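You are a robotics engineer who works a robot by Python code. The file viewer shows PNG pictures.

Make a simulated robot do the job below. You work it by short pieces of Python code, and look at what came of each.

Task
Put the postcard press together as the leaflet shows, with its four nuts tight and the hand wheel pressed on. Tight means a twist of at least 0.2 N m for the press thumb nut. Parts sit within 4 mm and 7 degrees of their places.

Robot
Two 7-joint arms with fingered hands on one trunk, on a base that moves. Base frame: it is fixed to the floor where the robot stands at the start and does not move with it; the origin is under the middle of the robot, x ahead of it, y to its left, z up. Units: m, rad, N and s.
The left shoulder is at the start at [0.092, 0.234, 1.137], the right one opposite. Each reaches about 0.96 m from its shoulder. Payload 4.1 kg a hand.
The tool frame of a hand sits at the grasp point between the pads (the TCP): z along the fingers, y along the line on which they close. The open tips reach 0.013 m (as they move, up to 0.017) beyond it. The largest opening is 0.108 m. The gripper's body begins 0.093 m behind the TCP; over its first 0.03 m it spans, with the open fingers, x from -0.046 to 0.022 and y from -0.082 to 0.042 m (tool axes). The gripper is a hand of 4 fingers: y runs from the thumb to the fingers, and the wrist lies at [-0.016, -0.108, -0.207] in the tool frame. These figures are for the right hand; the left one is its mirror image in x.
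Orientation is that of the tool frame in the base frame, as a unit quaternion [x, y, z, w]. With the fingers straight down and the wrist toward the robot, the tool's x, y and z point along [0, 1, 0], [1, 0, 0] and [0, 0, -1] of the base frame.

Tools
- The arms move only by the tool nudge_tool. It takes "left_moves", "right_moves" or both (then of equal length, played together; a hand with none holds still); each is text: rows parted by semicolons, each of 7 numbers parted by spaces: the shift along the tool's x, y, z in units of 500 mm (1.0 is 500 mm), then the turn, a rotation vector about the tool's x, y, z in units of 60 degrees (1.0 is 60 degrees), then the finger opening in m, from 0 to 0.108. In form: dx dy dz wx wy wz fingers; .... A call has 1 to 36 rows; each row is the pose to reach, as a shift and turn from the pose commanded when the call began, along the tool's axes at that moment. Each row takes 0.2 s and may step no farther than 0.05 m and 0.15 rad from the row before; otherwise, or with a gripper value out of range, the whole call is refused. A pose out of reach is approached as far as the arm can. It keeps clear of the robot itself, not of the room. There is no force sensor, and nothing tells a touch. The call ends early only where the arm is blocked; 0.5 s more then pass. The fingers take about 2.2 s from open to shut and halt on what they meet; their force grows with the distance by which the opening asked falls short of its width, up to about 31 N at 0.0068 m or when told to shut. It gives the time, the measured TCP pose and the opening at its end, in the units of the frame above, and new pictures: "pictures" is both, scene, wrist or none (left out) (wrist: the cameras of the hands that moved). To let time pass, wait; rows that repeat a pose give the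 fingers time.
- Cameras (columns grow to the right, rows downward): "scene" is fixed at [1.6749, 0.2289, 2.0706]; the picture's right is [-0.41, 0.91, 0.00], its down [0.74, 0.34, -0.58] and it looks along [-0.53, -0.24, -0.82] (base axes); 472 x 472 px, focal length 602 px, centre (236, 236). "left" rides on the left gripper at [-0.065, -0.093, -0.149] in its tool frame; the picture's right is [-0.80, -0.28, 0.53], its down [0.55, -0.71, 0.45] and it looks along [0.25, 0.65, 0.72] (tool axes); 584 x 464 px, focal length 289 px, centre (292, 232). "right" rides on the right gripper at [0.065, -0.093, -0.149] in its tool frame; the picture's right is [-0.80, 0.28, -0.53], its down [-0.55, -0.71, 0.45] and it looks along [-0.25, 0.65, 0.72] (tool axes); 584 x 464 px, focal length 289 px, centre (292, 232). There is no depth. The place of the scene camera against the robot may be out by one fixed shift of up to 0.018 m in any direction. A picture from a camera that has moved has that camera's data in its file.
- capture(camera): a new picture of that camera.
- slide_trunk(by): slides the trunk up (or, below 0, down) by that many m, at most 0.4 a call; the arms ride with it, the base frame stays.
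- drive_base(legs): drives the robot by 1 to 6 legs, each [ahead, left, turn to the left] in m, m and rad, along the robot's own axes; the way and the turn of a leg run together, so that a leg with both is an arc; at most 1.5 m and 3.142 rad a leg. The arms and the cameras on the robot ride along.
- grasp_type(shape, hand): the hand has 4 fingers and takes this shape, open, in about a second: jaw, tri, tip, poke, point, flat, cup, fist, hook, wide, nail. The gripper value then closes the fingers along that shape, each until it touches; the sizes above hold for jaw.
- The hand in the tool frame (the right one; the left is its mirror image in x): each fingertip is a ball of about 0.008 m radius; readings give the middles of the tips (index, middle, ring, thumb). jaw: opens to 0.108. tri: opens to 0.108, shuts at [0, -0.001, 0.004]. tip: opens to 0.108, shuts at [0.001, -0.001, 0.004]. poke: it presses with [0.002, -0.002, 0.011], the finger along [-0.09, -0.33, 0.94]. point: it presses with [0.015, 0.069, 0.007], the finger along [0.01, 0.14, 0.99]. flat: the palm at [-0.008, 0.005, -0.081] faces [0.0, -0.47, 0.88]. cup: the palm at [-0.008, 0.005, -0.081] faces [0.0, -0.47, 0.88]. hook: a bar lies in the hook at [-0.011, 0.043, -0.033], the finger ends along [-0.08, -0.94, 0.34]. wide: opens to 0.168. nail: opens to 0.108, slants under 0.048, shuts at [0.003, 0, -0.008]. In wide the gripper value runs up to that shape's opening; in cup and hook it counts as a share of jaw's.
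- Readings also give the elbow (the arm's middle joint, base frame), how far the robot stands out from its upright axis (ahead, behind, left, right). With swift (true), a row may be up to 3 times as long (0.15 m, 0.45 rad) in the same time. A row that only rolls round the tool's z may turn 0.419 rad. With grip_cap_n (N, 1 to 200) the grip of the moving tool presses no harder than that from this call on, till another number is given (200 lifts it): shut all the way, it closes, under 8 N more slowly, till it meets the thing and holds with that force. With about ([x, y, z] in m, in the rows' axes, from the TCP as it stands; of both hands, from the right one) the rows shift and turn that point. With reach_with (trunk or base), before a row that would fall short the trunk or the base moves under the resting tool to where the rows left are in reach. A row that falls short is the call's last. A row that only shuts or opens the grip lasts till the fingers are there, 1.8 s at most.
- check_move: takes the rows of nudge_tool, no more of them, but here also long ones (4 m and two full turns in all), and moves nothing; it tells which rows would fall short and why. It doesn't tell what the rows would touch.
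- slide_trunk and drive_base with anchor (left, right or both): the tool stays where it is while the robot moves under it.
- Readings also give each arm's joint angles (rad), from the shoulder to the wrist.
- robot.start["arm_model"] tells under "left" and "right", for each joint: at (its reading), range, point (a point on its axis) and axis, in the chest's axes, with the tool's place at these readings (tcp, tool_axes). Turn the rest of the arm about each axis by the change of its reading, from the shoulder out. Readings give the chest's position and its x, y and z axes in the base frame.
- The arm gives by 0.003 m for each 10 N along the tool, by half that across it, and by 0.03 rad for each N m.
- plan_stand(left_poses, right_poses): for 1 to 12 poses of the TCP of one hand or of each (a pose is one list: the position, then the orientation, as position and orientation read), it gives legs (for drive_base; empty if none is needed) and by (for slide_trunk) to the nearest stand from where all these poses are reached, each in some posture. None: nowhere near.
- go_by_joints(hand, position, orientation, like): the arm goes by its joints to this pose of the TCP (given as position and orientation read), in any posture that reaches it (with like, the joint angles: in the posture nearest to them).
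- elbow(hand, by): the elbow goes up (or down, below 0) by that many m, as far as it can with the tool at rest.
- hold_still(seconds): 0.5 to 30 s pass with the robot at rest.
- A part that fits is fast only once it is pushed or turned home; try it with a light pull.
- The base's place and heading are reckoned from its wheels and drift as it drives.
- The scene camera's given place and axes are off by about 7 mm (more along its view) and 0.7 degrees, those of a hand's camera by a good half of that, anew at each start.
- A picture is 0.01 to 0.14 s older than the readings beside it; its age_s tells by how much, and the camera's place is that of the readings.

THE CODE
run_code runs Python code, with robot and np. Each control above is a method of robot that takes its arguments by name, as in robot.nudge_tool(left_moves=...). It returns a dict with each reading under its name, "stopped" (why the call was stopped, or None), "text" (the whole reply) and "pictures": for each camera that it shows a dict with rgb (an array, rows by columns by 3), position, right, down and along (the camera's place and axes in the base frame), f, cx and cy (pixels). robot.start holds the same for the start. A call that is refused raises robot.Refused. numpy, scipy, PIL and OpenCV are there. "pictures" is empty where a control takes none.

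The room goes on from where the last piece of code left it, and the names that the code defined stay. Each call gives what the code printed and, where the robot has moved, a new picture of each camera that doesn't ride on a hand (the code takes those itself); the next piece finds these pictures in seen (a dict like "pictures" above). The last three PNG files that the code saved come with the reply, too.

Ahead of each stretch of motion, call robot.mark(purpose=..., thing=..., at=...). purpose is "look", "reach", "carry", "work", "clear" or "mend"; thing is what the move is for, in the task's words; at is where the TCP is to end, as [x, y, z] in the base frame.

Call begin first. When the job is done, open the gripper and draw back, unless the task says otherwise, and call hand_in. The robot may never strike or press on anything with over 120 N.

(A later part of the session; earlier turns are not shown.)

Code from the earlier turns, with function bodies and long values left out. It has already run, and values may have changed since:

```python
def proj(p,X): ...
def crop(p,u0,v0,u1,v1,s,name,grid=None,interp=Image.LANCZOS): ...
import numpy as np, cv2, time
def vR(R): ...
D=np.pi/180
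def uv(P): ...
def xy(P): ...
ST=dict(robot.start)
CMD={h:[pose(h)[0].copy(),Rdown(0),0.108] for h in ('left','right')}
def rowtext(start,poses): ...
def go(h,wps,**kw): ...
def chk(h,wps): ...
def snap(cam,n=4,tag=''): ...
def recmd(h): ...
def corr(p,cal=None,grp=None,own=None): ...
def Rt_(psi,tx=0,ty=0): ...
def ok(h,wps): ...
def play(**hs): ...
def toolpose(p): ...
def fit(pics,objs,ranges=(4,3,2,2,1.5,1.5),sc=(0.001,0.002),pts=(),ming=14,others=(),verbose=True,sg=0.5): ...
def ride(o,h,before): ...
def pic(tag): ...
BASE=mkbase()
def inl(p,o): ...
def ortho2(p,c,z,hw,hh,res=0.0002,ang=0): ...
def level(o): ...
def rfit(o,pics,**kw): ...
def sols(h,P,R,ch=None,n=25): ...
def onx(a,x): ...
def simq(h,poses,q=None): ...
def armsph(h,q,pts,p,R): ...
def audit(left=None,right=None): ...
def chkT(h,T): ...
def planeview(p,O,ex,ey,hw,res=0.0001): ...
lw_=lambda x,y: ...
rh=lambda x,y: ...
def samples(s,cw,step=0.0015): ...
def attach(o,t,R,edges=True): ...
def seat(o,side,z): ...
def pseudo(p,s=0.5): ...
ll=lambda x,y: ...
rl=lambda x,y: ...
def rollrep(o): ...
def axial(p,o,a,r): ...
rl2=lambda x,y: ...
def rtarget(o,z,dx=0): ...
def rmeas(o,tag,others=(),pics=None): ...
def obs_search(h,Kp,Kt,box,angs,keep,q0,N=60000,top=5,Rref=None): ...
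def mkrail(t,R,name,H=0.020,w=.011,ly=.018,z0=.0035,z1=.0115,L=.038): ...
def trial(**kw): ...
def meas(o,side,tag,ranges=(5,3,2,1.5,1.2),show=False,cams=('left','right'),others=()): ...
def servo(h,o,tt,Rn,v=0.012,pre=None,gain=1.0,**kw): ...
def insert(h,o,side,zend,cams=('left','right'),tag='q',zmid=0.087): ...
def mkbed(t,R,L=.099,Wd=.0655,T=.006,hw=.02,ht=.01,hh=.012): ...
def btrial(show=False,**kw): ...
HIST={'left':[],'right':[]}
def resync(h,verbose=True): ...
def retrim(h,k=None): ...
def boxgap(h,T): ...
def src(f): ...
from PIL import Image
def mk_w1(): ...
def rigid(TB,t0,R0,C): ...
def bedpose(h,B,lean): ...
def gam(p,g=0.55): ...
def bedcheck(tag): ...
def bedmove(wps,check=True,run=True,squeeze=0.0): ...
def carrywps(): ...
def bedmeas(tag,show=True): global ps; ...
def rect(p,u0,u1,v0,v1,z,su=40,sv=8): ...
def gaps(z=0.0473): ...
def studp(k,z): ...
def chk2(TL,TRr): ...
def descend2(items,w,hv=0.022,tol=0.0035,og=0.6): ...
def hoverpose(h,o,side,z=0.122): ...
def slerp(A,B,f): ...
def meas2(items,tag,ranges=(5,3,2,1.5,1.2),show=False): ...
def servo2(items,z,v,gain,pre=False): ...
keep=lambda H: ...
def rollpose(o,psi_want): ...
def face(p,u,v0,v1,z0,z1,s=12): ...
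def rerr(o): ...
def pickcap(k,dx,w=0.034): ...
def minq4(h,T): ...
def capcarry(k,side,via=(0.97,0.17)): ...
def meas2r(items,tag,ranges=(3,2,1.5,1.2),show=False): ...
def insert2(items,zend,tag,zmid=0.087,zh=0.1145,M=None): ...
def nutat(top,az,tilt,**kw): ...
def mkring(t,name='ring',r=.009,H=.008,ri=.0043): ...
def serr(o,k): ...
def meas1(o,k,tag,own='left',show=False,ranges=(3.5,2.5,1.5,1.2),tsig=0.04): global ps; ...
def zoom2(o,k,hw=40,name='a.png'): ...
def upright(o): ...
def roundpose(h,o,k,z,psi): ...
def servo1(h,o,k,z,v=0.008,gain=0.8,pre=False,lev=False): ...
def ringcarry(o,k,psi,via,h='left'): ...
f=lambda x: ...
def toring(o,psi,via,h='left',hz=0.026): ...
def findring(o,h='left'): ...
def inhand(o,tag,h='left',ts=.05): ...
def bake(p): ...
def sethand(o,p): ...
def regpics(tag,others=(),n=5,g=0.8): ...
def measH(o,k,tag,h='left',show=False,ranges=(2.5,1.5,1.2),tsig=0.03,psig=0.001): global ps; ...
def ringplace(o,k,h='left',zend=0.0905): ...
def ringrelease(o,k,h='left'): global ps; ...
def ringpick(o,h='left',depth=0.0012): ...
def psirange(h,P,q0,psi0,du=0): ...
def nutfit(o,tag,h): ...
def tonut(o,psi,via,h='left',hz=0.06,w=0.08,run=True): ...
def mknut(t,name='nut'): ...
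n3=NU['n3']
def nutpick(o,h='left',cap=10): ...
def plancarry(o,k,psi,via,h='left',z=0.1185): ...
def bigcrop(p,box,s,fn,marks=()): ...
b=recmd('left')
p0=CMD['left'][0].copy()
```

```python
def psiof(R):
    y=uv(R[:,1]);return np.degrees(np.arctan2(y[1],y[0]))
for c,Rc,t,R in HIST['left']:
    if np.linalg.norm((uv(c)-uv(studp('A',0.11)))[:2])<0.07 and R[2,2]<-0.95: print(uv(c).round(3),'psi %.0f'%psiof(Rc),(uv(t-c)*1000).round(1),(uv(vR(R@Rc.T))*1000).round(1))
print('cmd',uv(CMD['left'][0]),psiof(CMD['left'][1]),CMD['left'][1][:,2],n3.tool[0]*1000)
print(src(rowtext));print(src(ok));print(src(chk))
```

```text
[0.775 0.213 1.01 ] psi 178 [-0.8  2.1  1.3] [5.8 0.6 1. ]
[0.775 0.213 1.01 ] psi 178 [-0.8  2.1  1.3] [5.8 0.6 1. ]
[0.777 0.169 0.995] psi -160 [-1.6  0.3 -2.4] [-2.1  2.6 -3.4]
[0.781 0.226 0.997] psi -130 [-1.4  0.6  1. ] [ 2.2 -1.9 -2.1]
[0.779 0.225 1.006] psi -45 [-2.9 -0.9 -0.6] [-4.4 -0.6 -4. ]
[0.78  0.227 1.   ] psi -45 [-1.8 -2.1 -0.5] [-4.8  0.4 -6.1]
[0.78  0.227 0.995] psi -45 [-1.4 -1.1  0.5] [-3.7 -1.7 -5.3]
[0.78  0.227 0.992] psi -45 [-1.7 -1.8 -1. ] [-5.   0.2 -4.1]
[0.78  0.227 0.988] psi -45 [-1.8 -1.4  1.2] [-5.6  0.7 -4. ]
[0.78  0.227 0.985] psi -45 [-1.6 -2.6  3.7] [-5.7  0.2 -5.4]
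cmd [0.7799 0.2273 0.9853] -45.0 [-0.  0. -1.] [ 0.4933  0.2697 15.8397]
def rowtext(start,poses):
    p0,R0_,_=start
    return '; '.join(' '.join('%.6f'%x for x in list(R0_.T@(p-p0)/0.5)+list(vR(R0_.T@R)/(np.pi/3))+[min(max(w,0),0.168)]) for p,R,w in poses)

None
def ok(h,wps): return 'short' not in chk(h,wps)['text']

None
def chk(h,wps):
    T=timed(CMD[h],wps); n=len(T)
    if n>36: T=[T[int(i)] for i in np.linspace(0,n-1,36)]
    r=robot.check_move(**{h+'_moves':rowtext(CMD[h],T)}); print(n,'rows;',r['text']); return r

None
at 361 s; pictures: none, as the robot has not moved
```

```python
def ease(n,ramp=3):
    v=np.array([min(1,(i+1)/(ramp+0.0),(n-i)/(ramp+0.0)) for i in range(n)]);return np.cumsum(v)/v.sum()
def EL(psi): return np.array([np.interp(psi,[-220,-180,-130,-45],[-1.1,-1.1,-1.4,-1.7]),np.interp(psi,[-220,-180,-130,-45],[1.2,1.2,0.4,-1.6]),0])/1000
EM={'left':EL}
def vxy(d): return xy(np.array(d,float))-xy(np.zeros(3))
AX={}
def setaxis(h,psi,off):
    AX[h]=dict(P=CMD[h][0]+Rt_(psi)@np.array([off[0],off[1],0])+vxy(EM[h](psi)),off=np.array([off[0],off[1],0.]),psi=psi)
def axpose(h,psi,z):
    a=AX[h];p=a['P']-Rt_(psi)@a['off']-vxy(EM[h](psi));p[2]=z;return p,Rt_(psi)
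def roll(h,psi0,psi1,z0,z1,w,rate=0.145,ramp=2):
    n=1
    while (np.diff(np.r_[0,ease(n,ramp)]).max()*abs(psi1-psi0)*D)>rate: n+=1
    return [axpose(h,psi0+(psi1-psi0)*f,z0+(z1-z0)*min(1,f*1.0))+(w,) for f in ease(n,ramp)]
setaxis('left',-45,(0.0005,0.0002));z0=CMD['left'][0][2]
T=roll('left',-45,-215,z0+0.001,z0+0.0005,0.0)
print(len(T),minq4('left',T),boxgap('left',T));audit(left=T)
r=robot.check_move(left_moves=rowtext(CMD['left'],T));print(r['text'])
assert 'short' not in r['text']
robot.mark(purpose='work',thing='thumb nut',at=T[-1][0].tolist())
b=recmd('left');play(left=T);AX['left']['psi']=-215;resync('left');print('hand moved',(uv(recmd('left')[0]-b[0])*1000).round(1))
ps=measH(n3,'A','n3k','left',show=True,psig=0.002)
print(ST['left_fingertips'])
```

```text
22 1.3312092156774133 0.10062532429356254
left ik err 0.0004 margin 0.34 end q [ 1.42  0.21 -1.33  1.33  1.95 -1.07 -0.96] leaflet gap 0.079
right ik err 0.0000 margin 0.56 end q [ 0.68  1.24 -0.7   1.36  2.02 -1.35 -1.37] leaflet gap 0.099
arm gap 0.137
every row is in reach
left fingertips at the last pose, as now bent (base frame): [[0.808, 0.043, 0.982], [0.794, 0.031, 0.982], [0.793, 0.005, 1.057], [0.822, 0.012, 0.983]]
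left t=365.7 p [0.8101 0.0267 0.9868] uv [0.7789 0.2244 0.9868] err mm [-1.5 -0.2  1. ] rot mrad [-3.8 -1.4 -1.1] w 0.0163 q [1.881, 0.108, -2.349, 1.211, 0.309, 0.787, 1.138]
left cam-derived minus cmd mm [0.1 0.9 0.5] mrad [-1.7 -1.1  1.9]
hand moved [ 2.   1.3 -2.7]
n3k [(492, 0.83), (52, 0.67), (619, 0.84), (29, 0.83)] rel stud [-0.1 -0.1 97.7] tilt [-0.1  1.7] slip [0. 0. 0.]
[[-0.01, 0.0152, 0.0057], [0.0094, 0.0161, 0.0048], [0.0272, -0.0045, -0.0706], [-0.0002, -0.0168, 0.0026]]
at 366 s; pictures: scene, a.png
```

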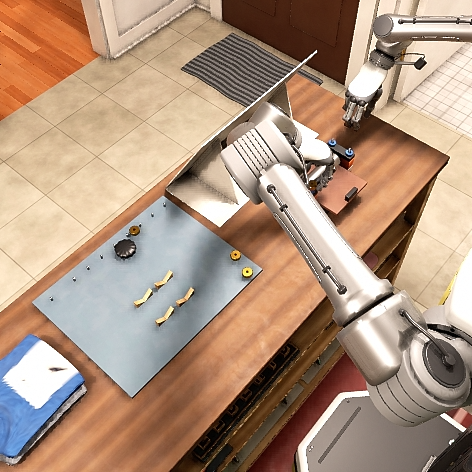

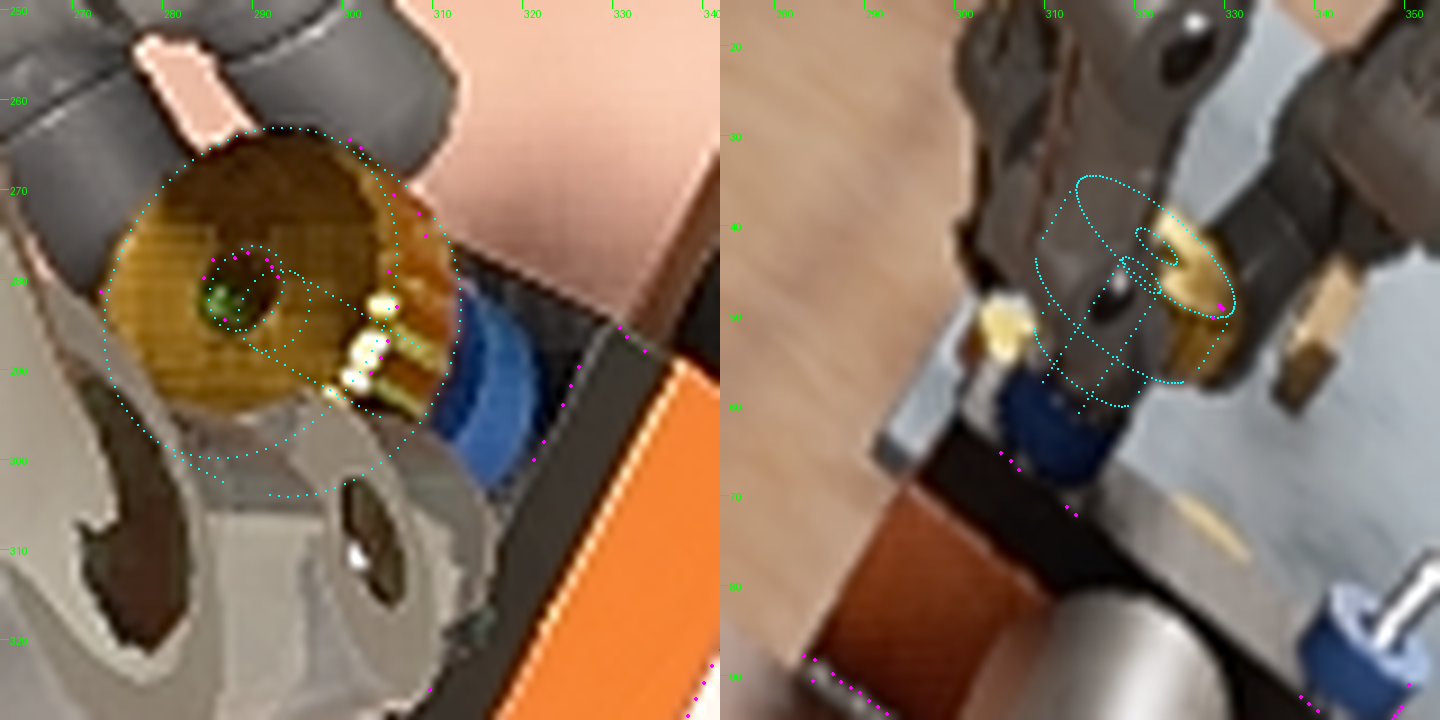

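```python
crop(ps[0],275,262,315,302,20,'b.png',grid=5,interp=Image.BICUBIC)
zc=CMD['left'][0][2]
def back(h,psi0,psi1,z0,z1,w=0.032,rate=0.33):
    T=[axpose(h,psi0,z0)+(w,)]+roll(h,psi0,psi1,z0,z1,w,rate=rate,ramp=2);return T
T=back('left',-215,-45,zc,zc+0.0015);print(len(T))
try:
    play(left=T)
except robot.Refused as e:
    print('refused',e)
AX['left']['psi']=psiof(CMD['left'][1]);resync('left')
pr2=gam(snap('right',6,'Rn3l'),0.8);pl2=gam(snap('left',4,'Ln3l'),0.8)
a=np.array(crop(pr2,295,20,345,70,14,'a.png',grid=5,interp=Image.BICUBIC));b_=np.array(crop(pl2,255,245,335,325,8.75,'a.png',grid=10,interp=Image.BICUBIC))
Image.fromarray(np.hstack([a,b_])).save('a.png')
```

```text
11
left t=369.4 p [0.8096 0.0278 0.9874] uv [0.7781 0.2254 0.9874] err mm [-2.2 -1.4  0.1] rot mrad [ 0.5 -1.9 -1.3] w 0.0318 q [1.784, -0.07, -1.745, 1.475, 1.419, -1.623, 2.677]
left cam-derived minus cmd mm [-1.7 -1.5  1.1] mrad [-2.2 -2.9 -0.8]
at 369 s; pictures: scene, b.png, a.png
```

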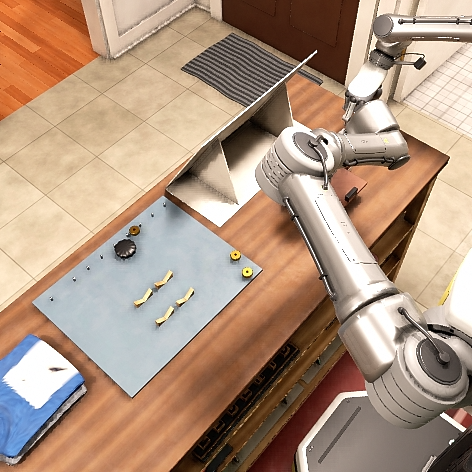

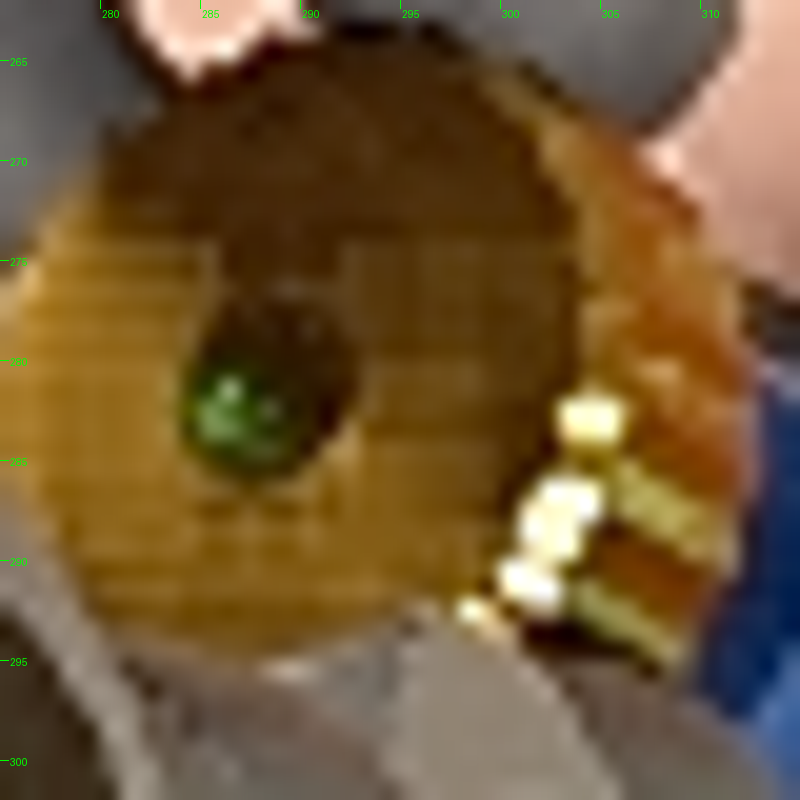

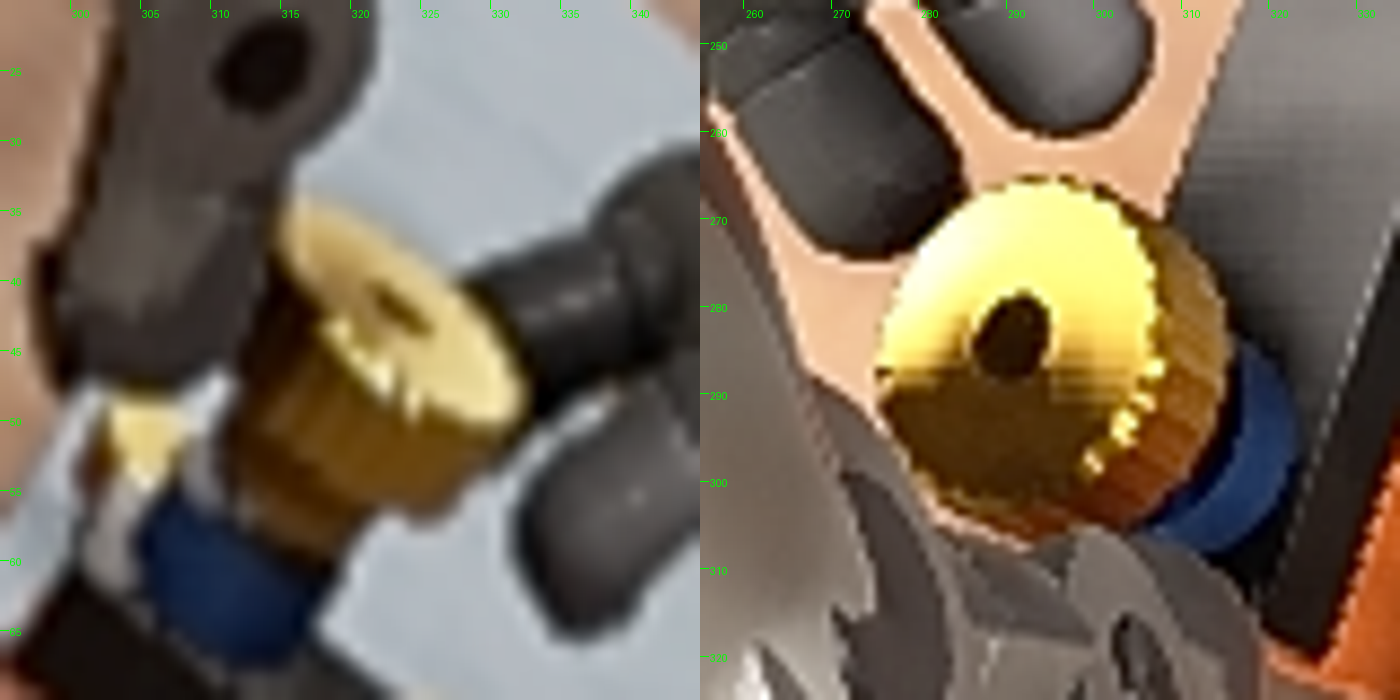

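```python
from scipy import ndimage as ndi
def nutz(o,k,tag,h='left',show=True,z=None):
    global ps
    ps,own=regpics(tag,others=[o],n=6);z=serr(o,k)[0][2] if z is None else z
    o.t=studp(k,z);o.R=BASE.R.copy();o.sig=np.array([.0005,.0005,.002,1e-4,1e-4,1e-4])
    fit(ps,[BASE,o],ranges=(2.5,1.5,1.2),verbose=False,sc=(.0006,.001));q,_=serr(o,k);t,R=toolpose(ps[h=='right'])
    print(tag,[(inl(p,x)[0],float(round(inl(p,x)[1],2))) for p in ps for x in(BASE,o)],'rel stud',(q*1000).round(2),'in tool',((o.t-t)@R*1000).round(1),'own',own)
    if show: zoom2(o,k)
    return ps
def shiftz(pa,pb,k,z=0.097,hw=None):
    """drop of the nut's top between two pictures of the resting observer, mm; the ring/cap patch is the reference"""
    c=corr(pa);out=[]
    def yel(p): 
        x=p['rgb'].astype(float);return x.sum(2)/3
    A,B=yel(pa),yel(pb)
    d=proj(c,studp(k,z+0.015))-proj(c,studp(k,z+0.016))
    th=np.linspace(0,2*np.pi,60,endpoint=False);P=np.vstack([studp(k,z+0.016)+np.c_[r*np.cos(th),r*np.sin(th),0*th] for r in(0.002,.003,.004,.005,.010,.011,.012,.013,.014)]);U=proj(c,P)-0.5
    a=ndi.map_coordinates(A,U.T[::-1],order=3);best=[]
    for s in np.arange(-1,4,0.05):
        b=ndi.map_coordinates(B,(U+d*s).T[::-1],order=3);g=np.polyfit(b,a,1);e=a-np.polyval(g,b);best.append((np.mean(np.minimum(np.abs(e),30)),s))
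    return min(best)
NZ={'A':[]}
nutz(n3,'A','n3m',show=False);NZ['A'].append(ps[1])
def cycle(h,psi0,psi1,cap,dz=0.001,drop=0.0005,ret=True,w=0.032):
    z=CMD[h][0][2]
    T=[axpose(h,psi0,z)+(0.0,)]*2+roll(h,psi0,psi1,z,z-dz,0.0)
    if ret: T+=back(h,psi1,psi0,z-dz,z-drop,w)
    play(**{h:T},grip_cap_n=cap)
cycle('left',-45,-215,10)
nutz(n3,'A','n3n');NZ['A'].append(ps[1]);print(shiftz(NZ['A'][0],NZ['A'][1],'A'))
```

```text
n3m [(244, 0.86), (109, 0.62), (635, 0.83), (116, 0.88)] rel stud [-0.29 -0.35 98.2 ] in tool [ 1.  -0.8 15.5] own [[-1.6, -0.4, 0.7, -2.4, 3.0, -1.0], [0.5, -0.7, -1.8, -0.8, -4.6, -2.2]]
left t=378.1 p [0.8105 0.0276 0.9866] uv [0.779  0.2254 0.9866] err mm [-1.3 -1.6 -0.2] rot mrad [-0.9 -4.4  0.7] w 0.0344 q [1.812, -0.08, -1.78, 1.475, 1.454, -1.58, 2.686]
n3n [(249, 0.88), (114, 0.68), (632, 0.83), (131, 0.88)] rel stud [-0.23 -0.19 97.72] in tool [-0.7  0.5 15. ] own [[-1.4, 1.0, 1.0, -1.5, 2.8, -1.0], [0.4, -0.7, -1.6, -0.7, -4.3, -2.1]]
(np.float64(14.813071119692678), np.float64(0.40000000000000124))
at 378 s; pictures: scene, a.png
```

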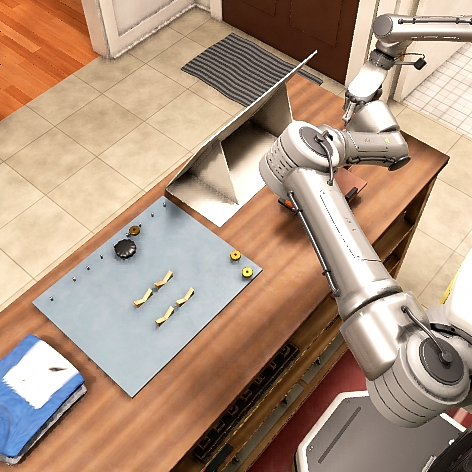

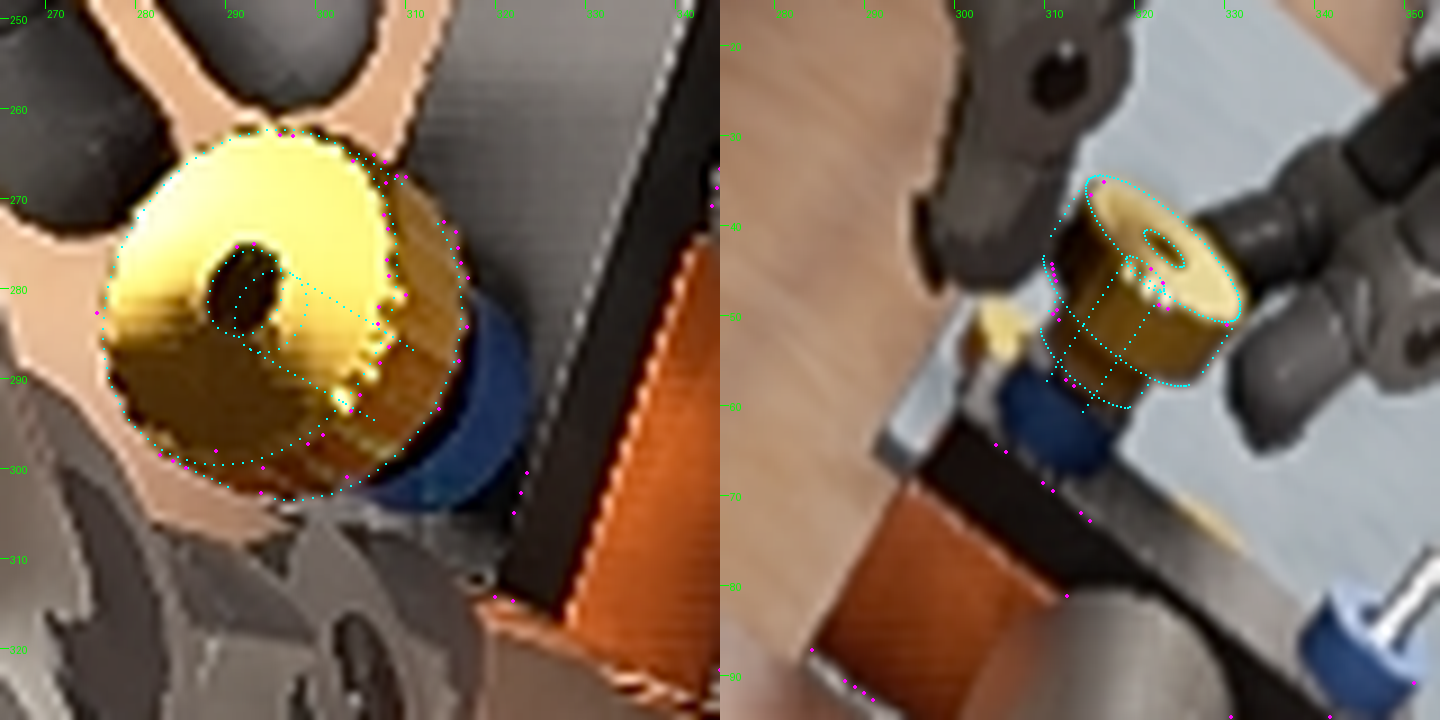

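```python
def cycle(h,psi0,psi1,cap,dz=0.001,drop=0.00045,ret=True,w=0.032,rate=0.21):
    z=CMD[h][0][2]
    T=[axpose(h,psi0,z)+(0.0,)]*2+roll(h,psi0,psi1,z,z-dz,0.0,rate=rate)
    if ret: T+=back(h,psi1,psi0,z-dz,z-drop,w)
    play(**{h:T},grip_cap_n=cap)
for i in range(2):
    cycle('left',-45,-215,10)
    nutz(n3,'A','n3o%d'%i);NZ['A'].append(ps[1]);print(shiftz(NZ['A'][-2],NZ['A'][-1],'A'),shiftz(NZ['A'][0],NZ['A'][-1],'A'))
```

```text
left t=385.8 p [0.8102 0.0292 0.9858] uv [0.7783 0.2269 0.9858] err mm [-1.6 -0.  -0.5] rot mrad [-1.9 -0.5  0.7] w 0.033 q [1.806, -0.07, -1.759, 1.482, 1.442, -1.602, 2.686]
n3o0 [(244, 0.89), (114, 0.66), (629, 0.82), (125, 0.86)] rel stud [-0.41 -0.29 97.31] in tool [-0.2 -0.5 14.9] own [[-1.0, -0.1, -0.3, -0.4, 2.5, -0.9], [0.2, -0.3, -1.4, -0.5, -4.1, -2.6]]
(np.float64(11.7344672484714), np.float64(0.9000000000000017)) (np.float64(12.987175256584973), np.float64(1.2500000000000018))
left t=393.3 p [0.8121 0.0285 0.9865] uv [0.7804 0.2267 0.9865] err mm [ 0.3 -0.7  0.6] rot mrad [ 2.5 -1.4 -1.3] w 0.0311 q [1.794, -0.07, -1.756, 1.478, 1.431, -1.609, 2.681]
n3o1 [(246, 0.89), (105, 0.64), (631, 0.82), (116, 0.87)] rel stud [-0.24 -0.1  96.77] in tool [-0.4 -0.4 15.4] own [[-1.3, 0.6, 0.1, -0.6, 2.5, -2.2], [0.4, -0.6, -1.6, -0.7, -4.2, -2.3]]
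(np.float64(10.044515012457373), np.float64(0.20000000000000107)) (np.float64(9.942136497737822), np.float64(1.450000000000002))
at 393 s; pictures: scene, a.png
```

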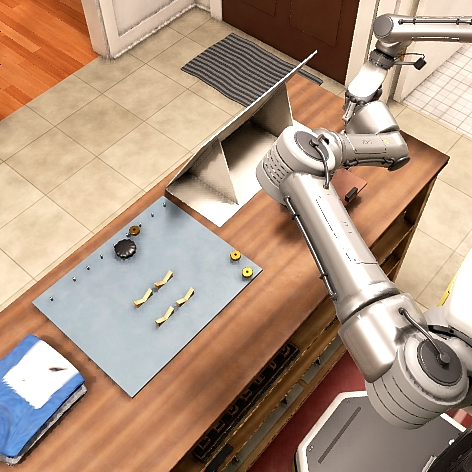

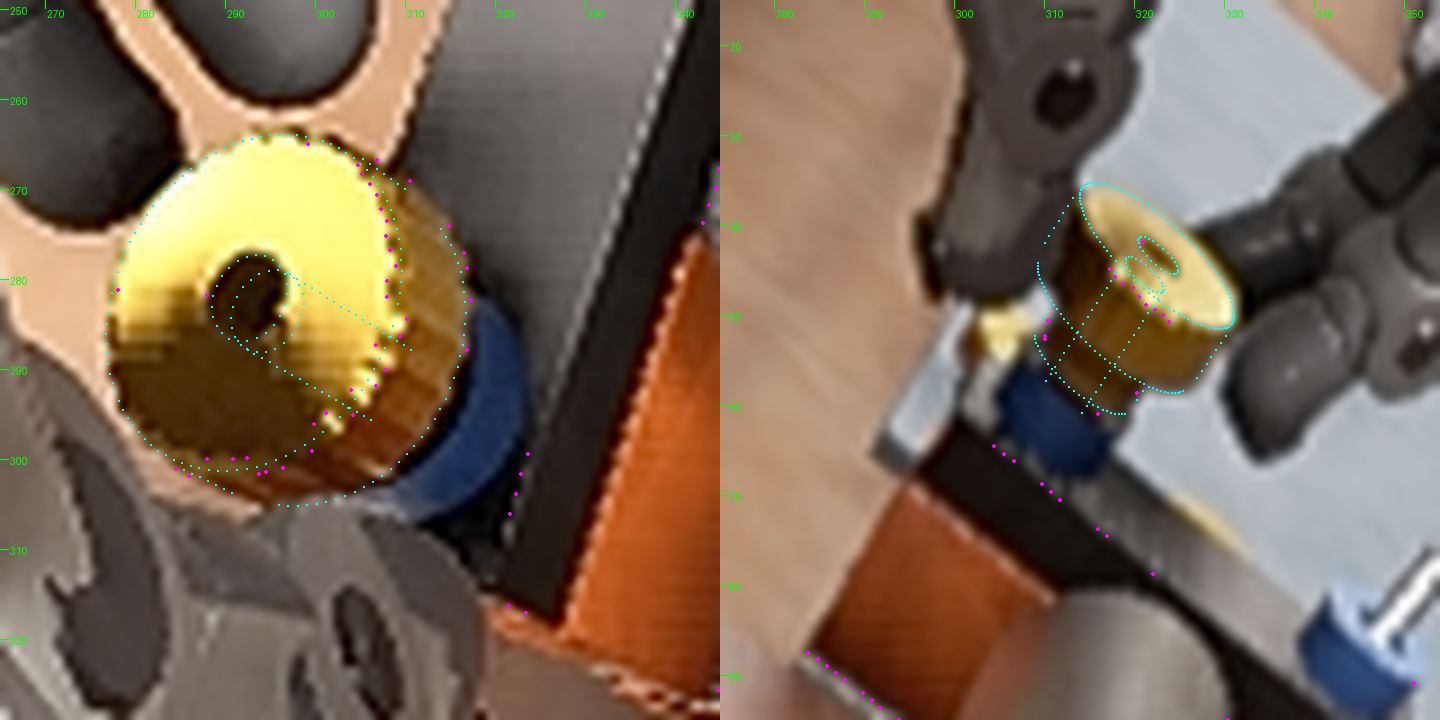

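```python
def twist(h,n=4):
    E=[];P=[]
    for i in range(n):
        t,R=recmd(h);E.append(vR(R@CMD[h][1].T));P.append(t-CMD[h][0])
    return np.mean(E,0)*1000,np.mean(P,0)*1000
def fwd(h,psi0,psi1,cap,dz=0.001,rate=0.21):
    z=CMD[h][0][2];play(**{h:[axpose(h,psi0,z)+(0.0,)]*2+roll(h,psi0,psi1,z,z-dz,0.0,rate=rate)},grip_cap_n=cap)
    e,p=twist(h);print('   twist mrad',e.round(1),'pos',uv(p).round(1),'tips',(np.array(ST[h+'_fingertips'])[[0,1,3]]*1000).round(1).tolist())
def ret(h,psi1,psi0,dz=0.00053,w=0.032):
    z=CMD[h][0][2];play(**{h:back(h,psi1,psi0,z,z+dz,w)})
NL={'A':[]}
for i in range(2):
    fwd('left',-45,-215,10);NL['A'].append(gam(snap('left',3,'Lf%d'%i),0.8));ret('left',-215,-45)
    nutz(n3,'A','n3p%d'%i);NZ['A'].append(ps[1]);print(shiftz(NZ['A'][-2],NZ['A'][-1],'A'),shiftz(NZ['A'][0],NZ['A'][-1],'A'))
```

```text
left t=397.8 p [0.8086 0.0264 0.9851] uv [0.7775 0.2238 0.9851] err mm [-3.  -0.5  0.2] rot mrad [  2.4   5.1 -10. ] w 0.0196 q [1.871, 0.103, -2.353, 1.199, 0.316, 0.796, 1.119]
   twist mrad [ 5.1  5.3 -8.7] pos [-2.2 -0.5  0.4] tips [[-9.0, 16.6, 3.9], [8.5, 13.7, 3.8], [0.4, -18.1, 2.3]]
left t=401.4 p [0.81   0.0275 0.9857] uv [0.7786 0.2252 0.9857] err mm [-1.8 -1.7  0.3] rot mrad [-0.9 -4.4 -1.3] w 0.0335 q [1.737, -0.079, -1.735, 1.459, 1.374, -1.648, 2.674]
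n3p0 [(243, 0.91), (114, 0.7), (630, 0.83), (103, 0.85)] rel stud [-0.24 -0.26 96.28] in tool [ 0.3 -0.  15.3] own [[-2.5, 0.2, 1.4, -1.4, 3.0, -1.7], [0.3, -0.3, -1.6, -0.5, -4.1, -2.9]]
(np.float64(9.440709385315232), np.float64(0.6000000000000014)) (np.float64(11.471339275122979), np.float64(2.0500000000000025))
left t=406.3 p [0.8098 0.025  0.9846] uv [0.779  0.2227 0.9846] err mm [-1.8 -1.9  0.2] rot mrad [-4.4  0.5 -3.7] w 0.0164 q [1.862, 0.098, -2.354, 1.196, 0.305, 0.784, 1.126]
   twist mrad [-3.4  0.4 -2.4] pos [-0.7 -0.9  1.1] tips [[-9.5, 17.1, 5.2], [9.2, 15.1, 5.0], [0.1, -17.3, 3.1]]
left t=410.0 p [0.8096 0.0287 0.9859] uv [0.7779 0.2262 0.9859] err mm [-2.2 -0.5  1. ] rot mrad [-2.5  1.4 -1.3] w 0.0323 q [1.719, -0.08, -1.735, 1.463, 1.353, -1.649, 2.681]
n3p1 [(251, 0.88), (98, 0.58), (630, 0.87), (95, 0.8)] rel stud [-0.09 -0.26 95.73] in tool [ 0.1  0.6 15.9] own [[-1.1, 0.5, 1.2, 0.1, 3.5, -2.1], [0.6, -0.8, -1.8, -0.2, -4.8, -2.2]]
(np.float64(9.054240664874968), np.float64(0.15000000000000102)) (np.float64(10.020202315968035), np.float64(2.2500000000000027))
at 410 s; pictures: scene, a.png
```

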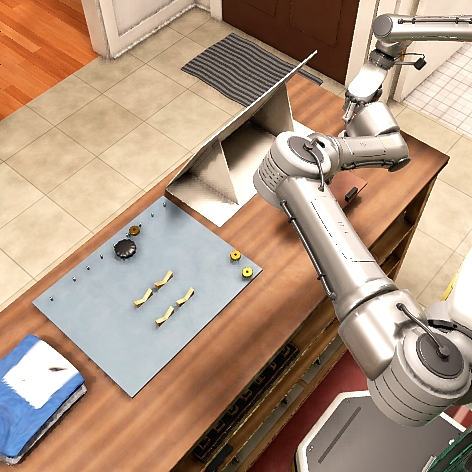

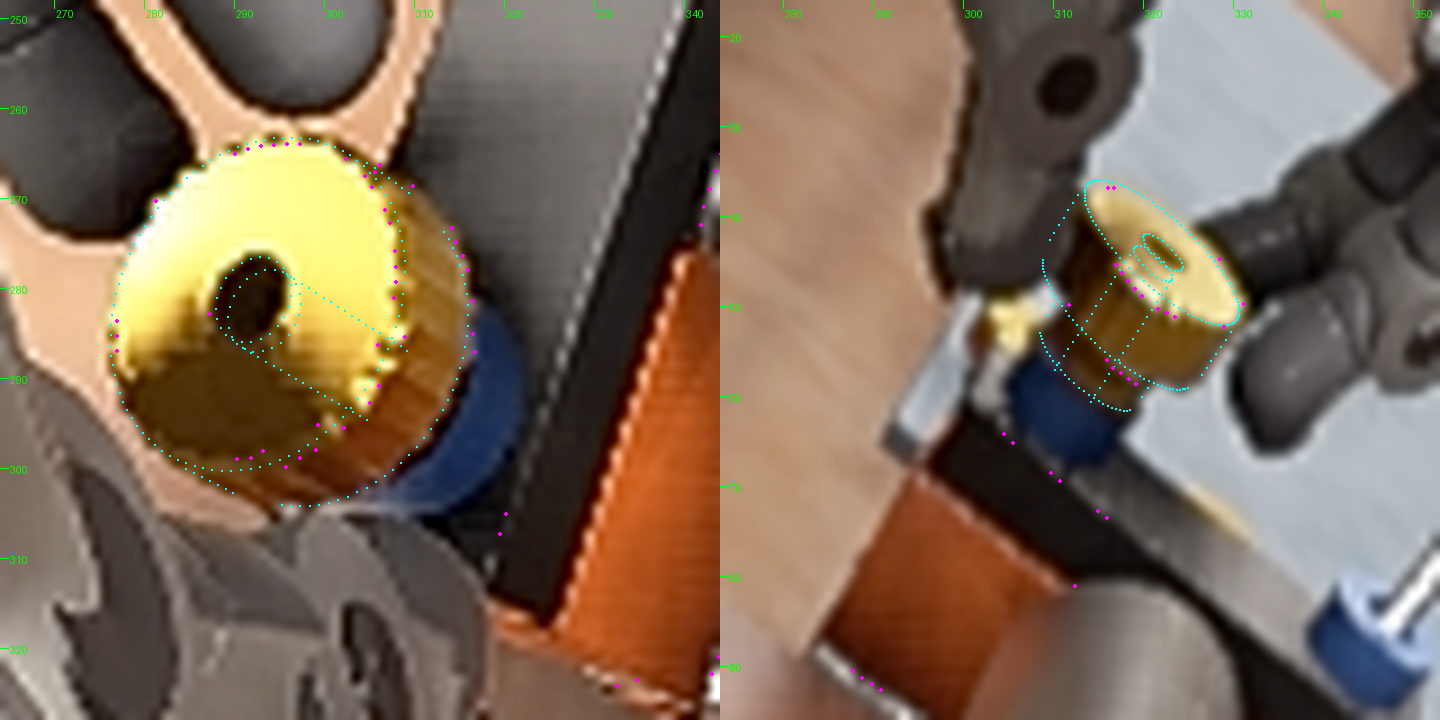

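```python
fwd('left',-45,-215,10);NL['A'].append(gam(snap('left',3,'Lf2'),0.8))
ps,own=regpics('n3q',others=[n3]);print(own)
ims=[np.array(crop(p,255,240,335,320,6,'a.png',grid=10,interp=Image.BICUBIC)) for p in NL['A']]
Image.fromarray(np.hstack(ims)).save('a.png')
```

```text
left t=414.5 p [0.8107 0.0261 0.9844] uv [0.7796 0.224  0.9844] err mm [-0.9 -0.8  0.5] rot mrad [ 1.4 -3.7 -8.1] w 0.0184 q [1.862, 0.093, -2.365, 1.189, 0.323, 0.798, 1.115]
   twist mrad [ 4.7 -1.8 -6.8] pos [-1.5 -0.6  0.9] tips [[-10.4, 15.7, 4.2], [9.7, 16.3, 4.0], [-0.7, -16.4, 2.1]]
[[1.3, 1.1, -1.1, -2.6, 6.1, -0.5], [1.4, -0.6, -1.9, -2.3, -3.3, -2.5]]
at 415 s; pictures: scene, a.png
```

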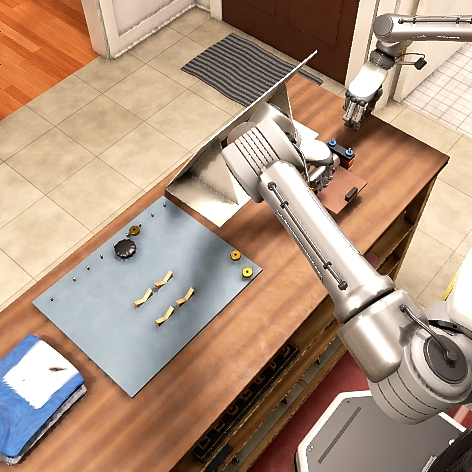

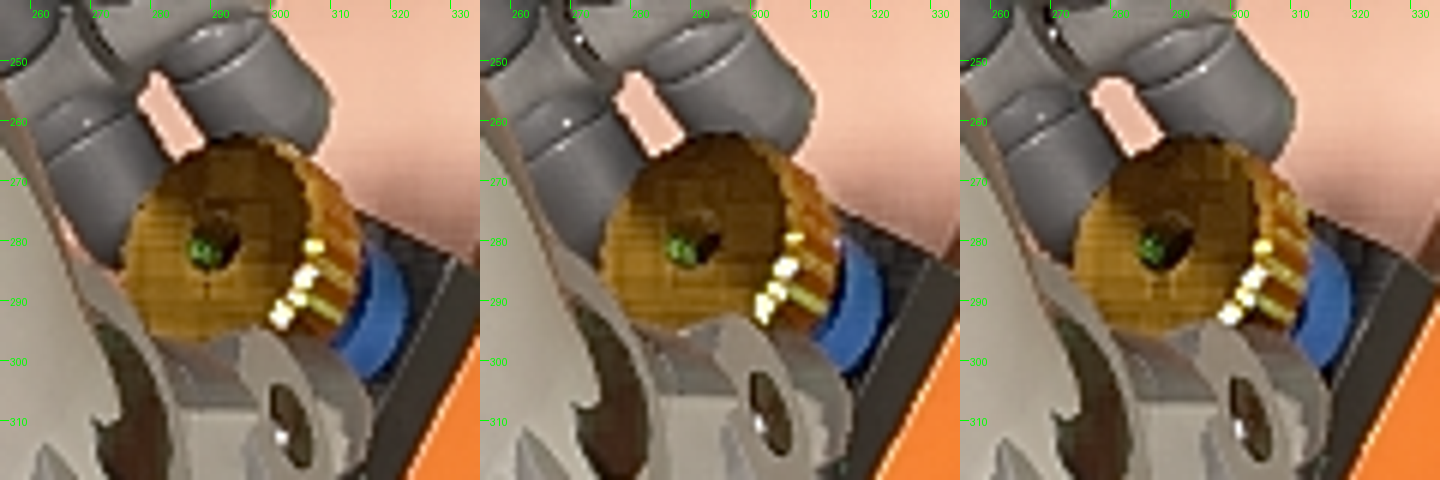

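```python
ret('left',-215,-45)
nutz(n3,'A','n3r');NZ['A'].append(ps[1]);print(shiftz(NZ['A'][-2],NZ['A'][-1],'A'),shiftz(NZ['A'][0],NZ['A'][-1],'A'))
ims=[np.array(crop(p,298,28,338,72,9,'b.png',grid=10,interp=Image.BICUBIC)) for p in NZ['A'][-4:]]
Image.fromarray(np.hstack(ims)).save('b.png')
```

```text
left t=418.0 p [0.8096 0.0277 0.9842] uv [0.7781 0.2253 0.9842] err mm [-2.2 -1.5 -0.3] rot mrad [ 4.4 -0.9 -3.7] w 0.0345 q [1.7, -0.075, -1.709, 1.457, 1.335, -1.677, 2.662]
n3r [(237, 0.9), (89, 0.6), (633, 0.82), (93, 0.86)] rel stud [-0.09 -0.43 95.24] in tool [ 0.5 -0.1 16. ] own [[-2.3, -0.1, 1.8, -1.8, 2.1, -2.4], [0.2, -2.0, -0.5, -2.5, -3.9, -1.0]]
(np.float64(10.757384188480662), np.float64(1.200000000000002)) (np.float64(10.642629188755443), np.float64(3.350000000000004))
at 418 s; pictures: scene, a.png, b.png
```

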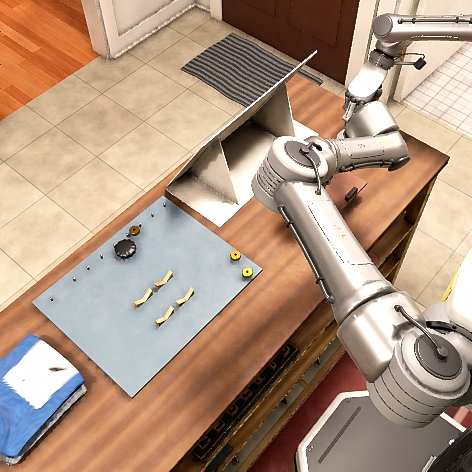

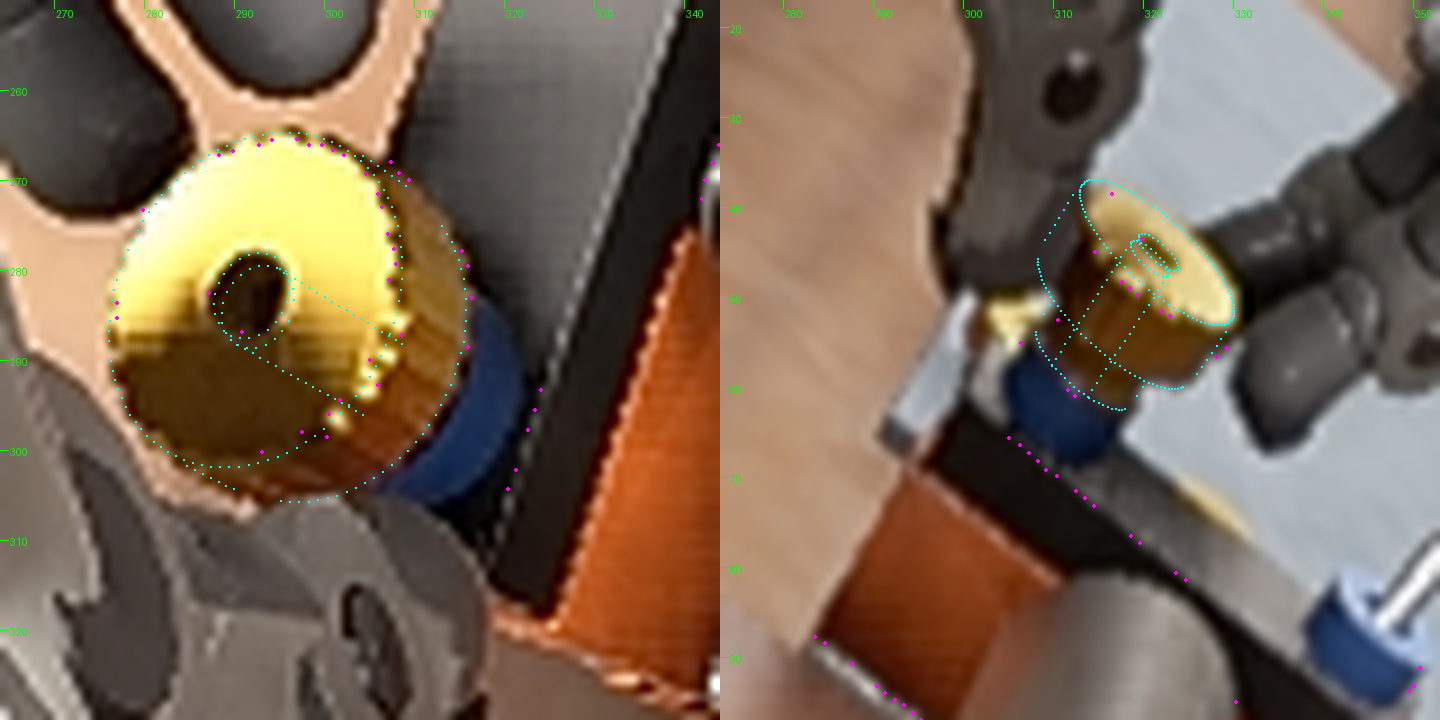

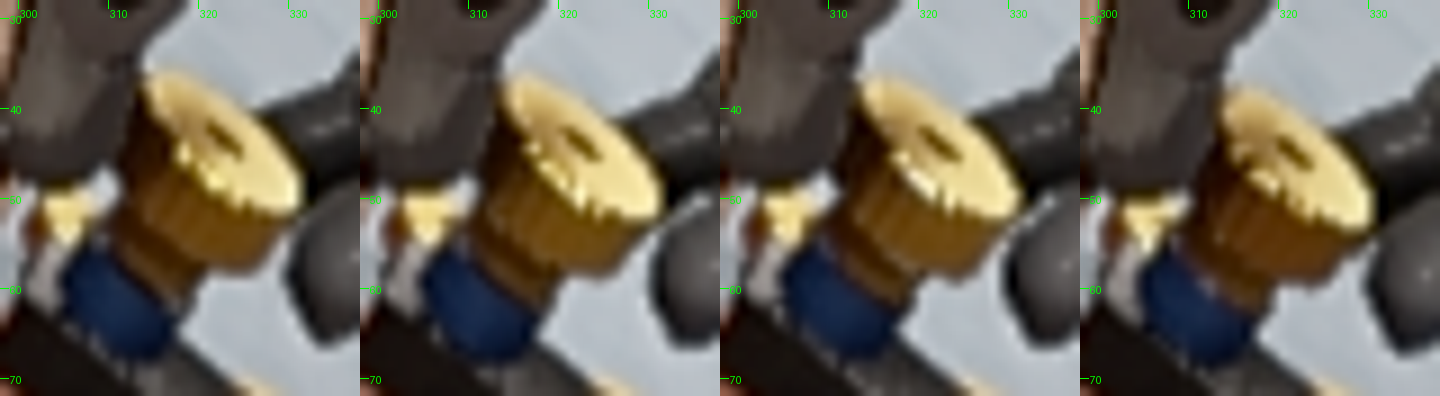

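```python
fwd('left',-45,-215,10);NL['A'].append(gam(snap('left',3,'Lf3'),0.8))
ps,own=regpics('n3s',others=[n3]);print(own)
ims=[np.array(crop(p,255,240,335,320,6,'a.png',grid=10,interp=Image.BICUBIC)) for p in NL['A'][-3:]]
Image.fromarray(np.hstack(ims)).save('a.png')
```

```text
left t=422.7 p [0.8089 0.0272 0.9848] uv [0.7776 0.2246 0.9848] err mm [-2.7  0.3  1.3] rot mrad [-4.4  0.5 -5.6] w 0.019 q [1.883, 0.082, -2.388, 1.211, 0.374, 0.782, 1.086]
   twist mrad [-3.3 -2.3 -4.5] pos [-3.   2.   0.5] tips [[-9.3, 14.4, 4.1], [8.8, 14.7, 4.7], [1.4, -18.4, 3.4]]
[[0.9, -1.0, -1.3, -0.4, 7.1, 1.4], [0.8, -0.1, -2.1, -2.5, -2.9, -1.5]]
at 423 s; pictures: scene, a.png
```

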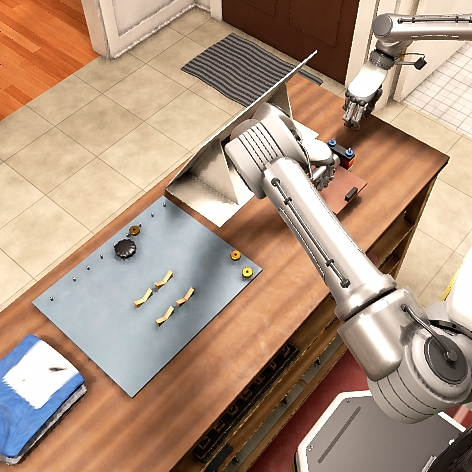

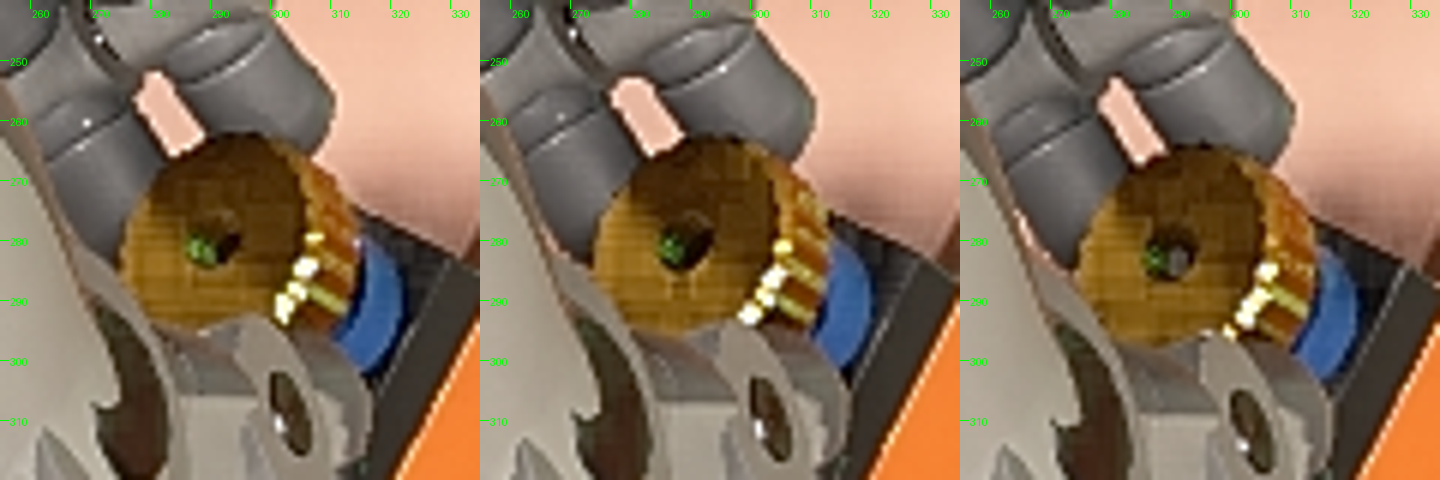

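```python
ret('left',-215,-45)
nutz(n3,'A','n3t');NZ['A'].append(ps[1]);print(shiftz(NZ['A'][-2],NZ['A'][-1],'A'),shiftz(NZ['A'][0],NZ['A'][-1],'A'))
ims=[np.array(crop(p,298,28,338,72,9,'b.png',grid=10,interp=Image.BICUBIC)) for p in NZ['A'][-4:]]
Image.fromarray(np.hstack(ims)).save('b.png')
```

```text
left t=426.7 p [0.8099 0.0278 0.9852] uv [0.7784 0.2254 0.9852] err mm [-1.9 -1.4  1.2] rot mrad [-1.9 -0.5  0.7] w 0.0341 q [1.721, -0.061, -1.682, 1.478, 1.349, -1.7, 2.665]
n3t [(245, 0.83), (115, 0.72), (633, 0.8), (104, 0.92)] rel stud [-0.28 -0.29 95.06] in tool [ 0.3  0.1 15.6] own [[-0.9, 0.3, 0.9, -1.6, 3.2, -0.9], [0.7, -0.6, -1.5, -2.4, -2.7, -1.5]]
(np.float64(9.722972197569602), np.float64(-0.24999999999999933)) (np.float64(13.678299509733879), np.float64(3.2500000000000036))
at 427 s; pictures: scene, a.png, b.png
```

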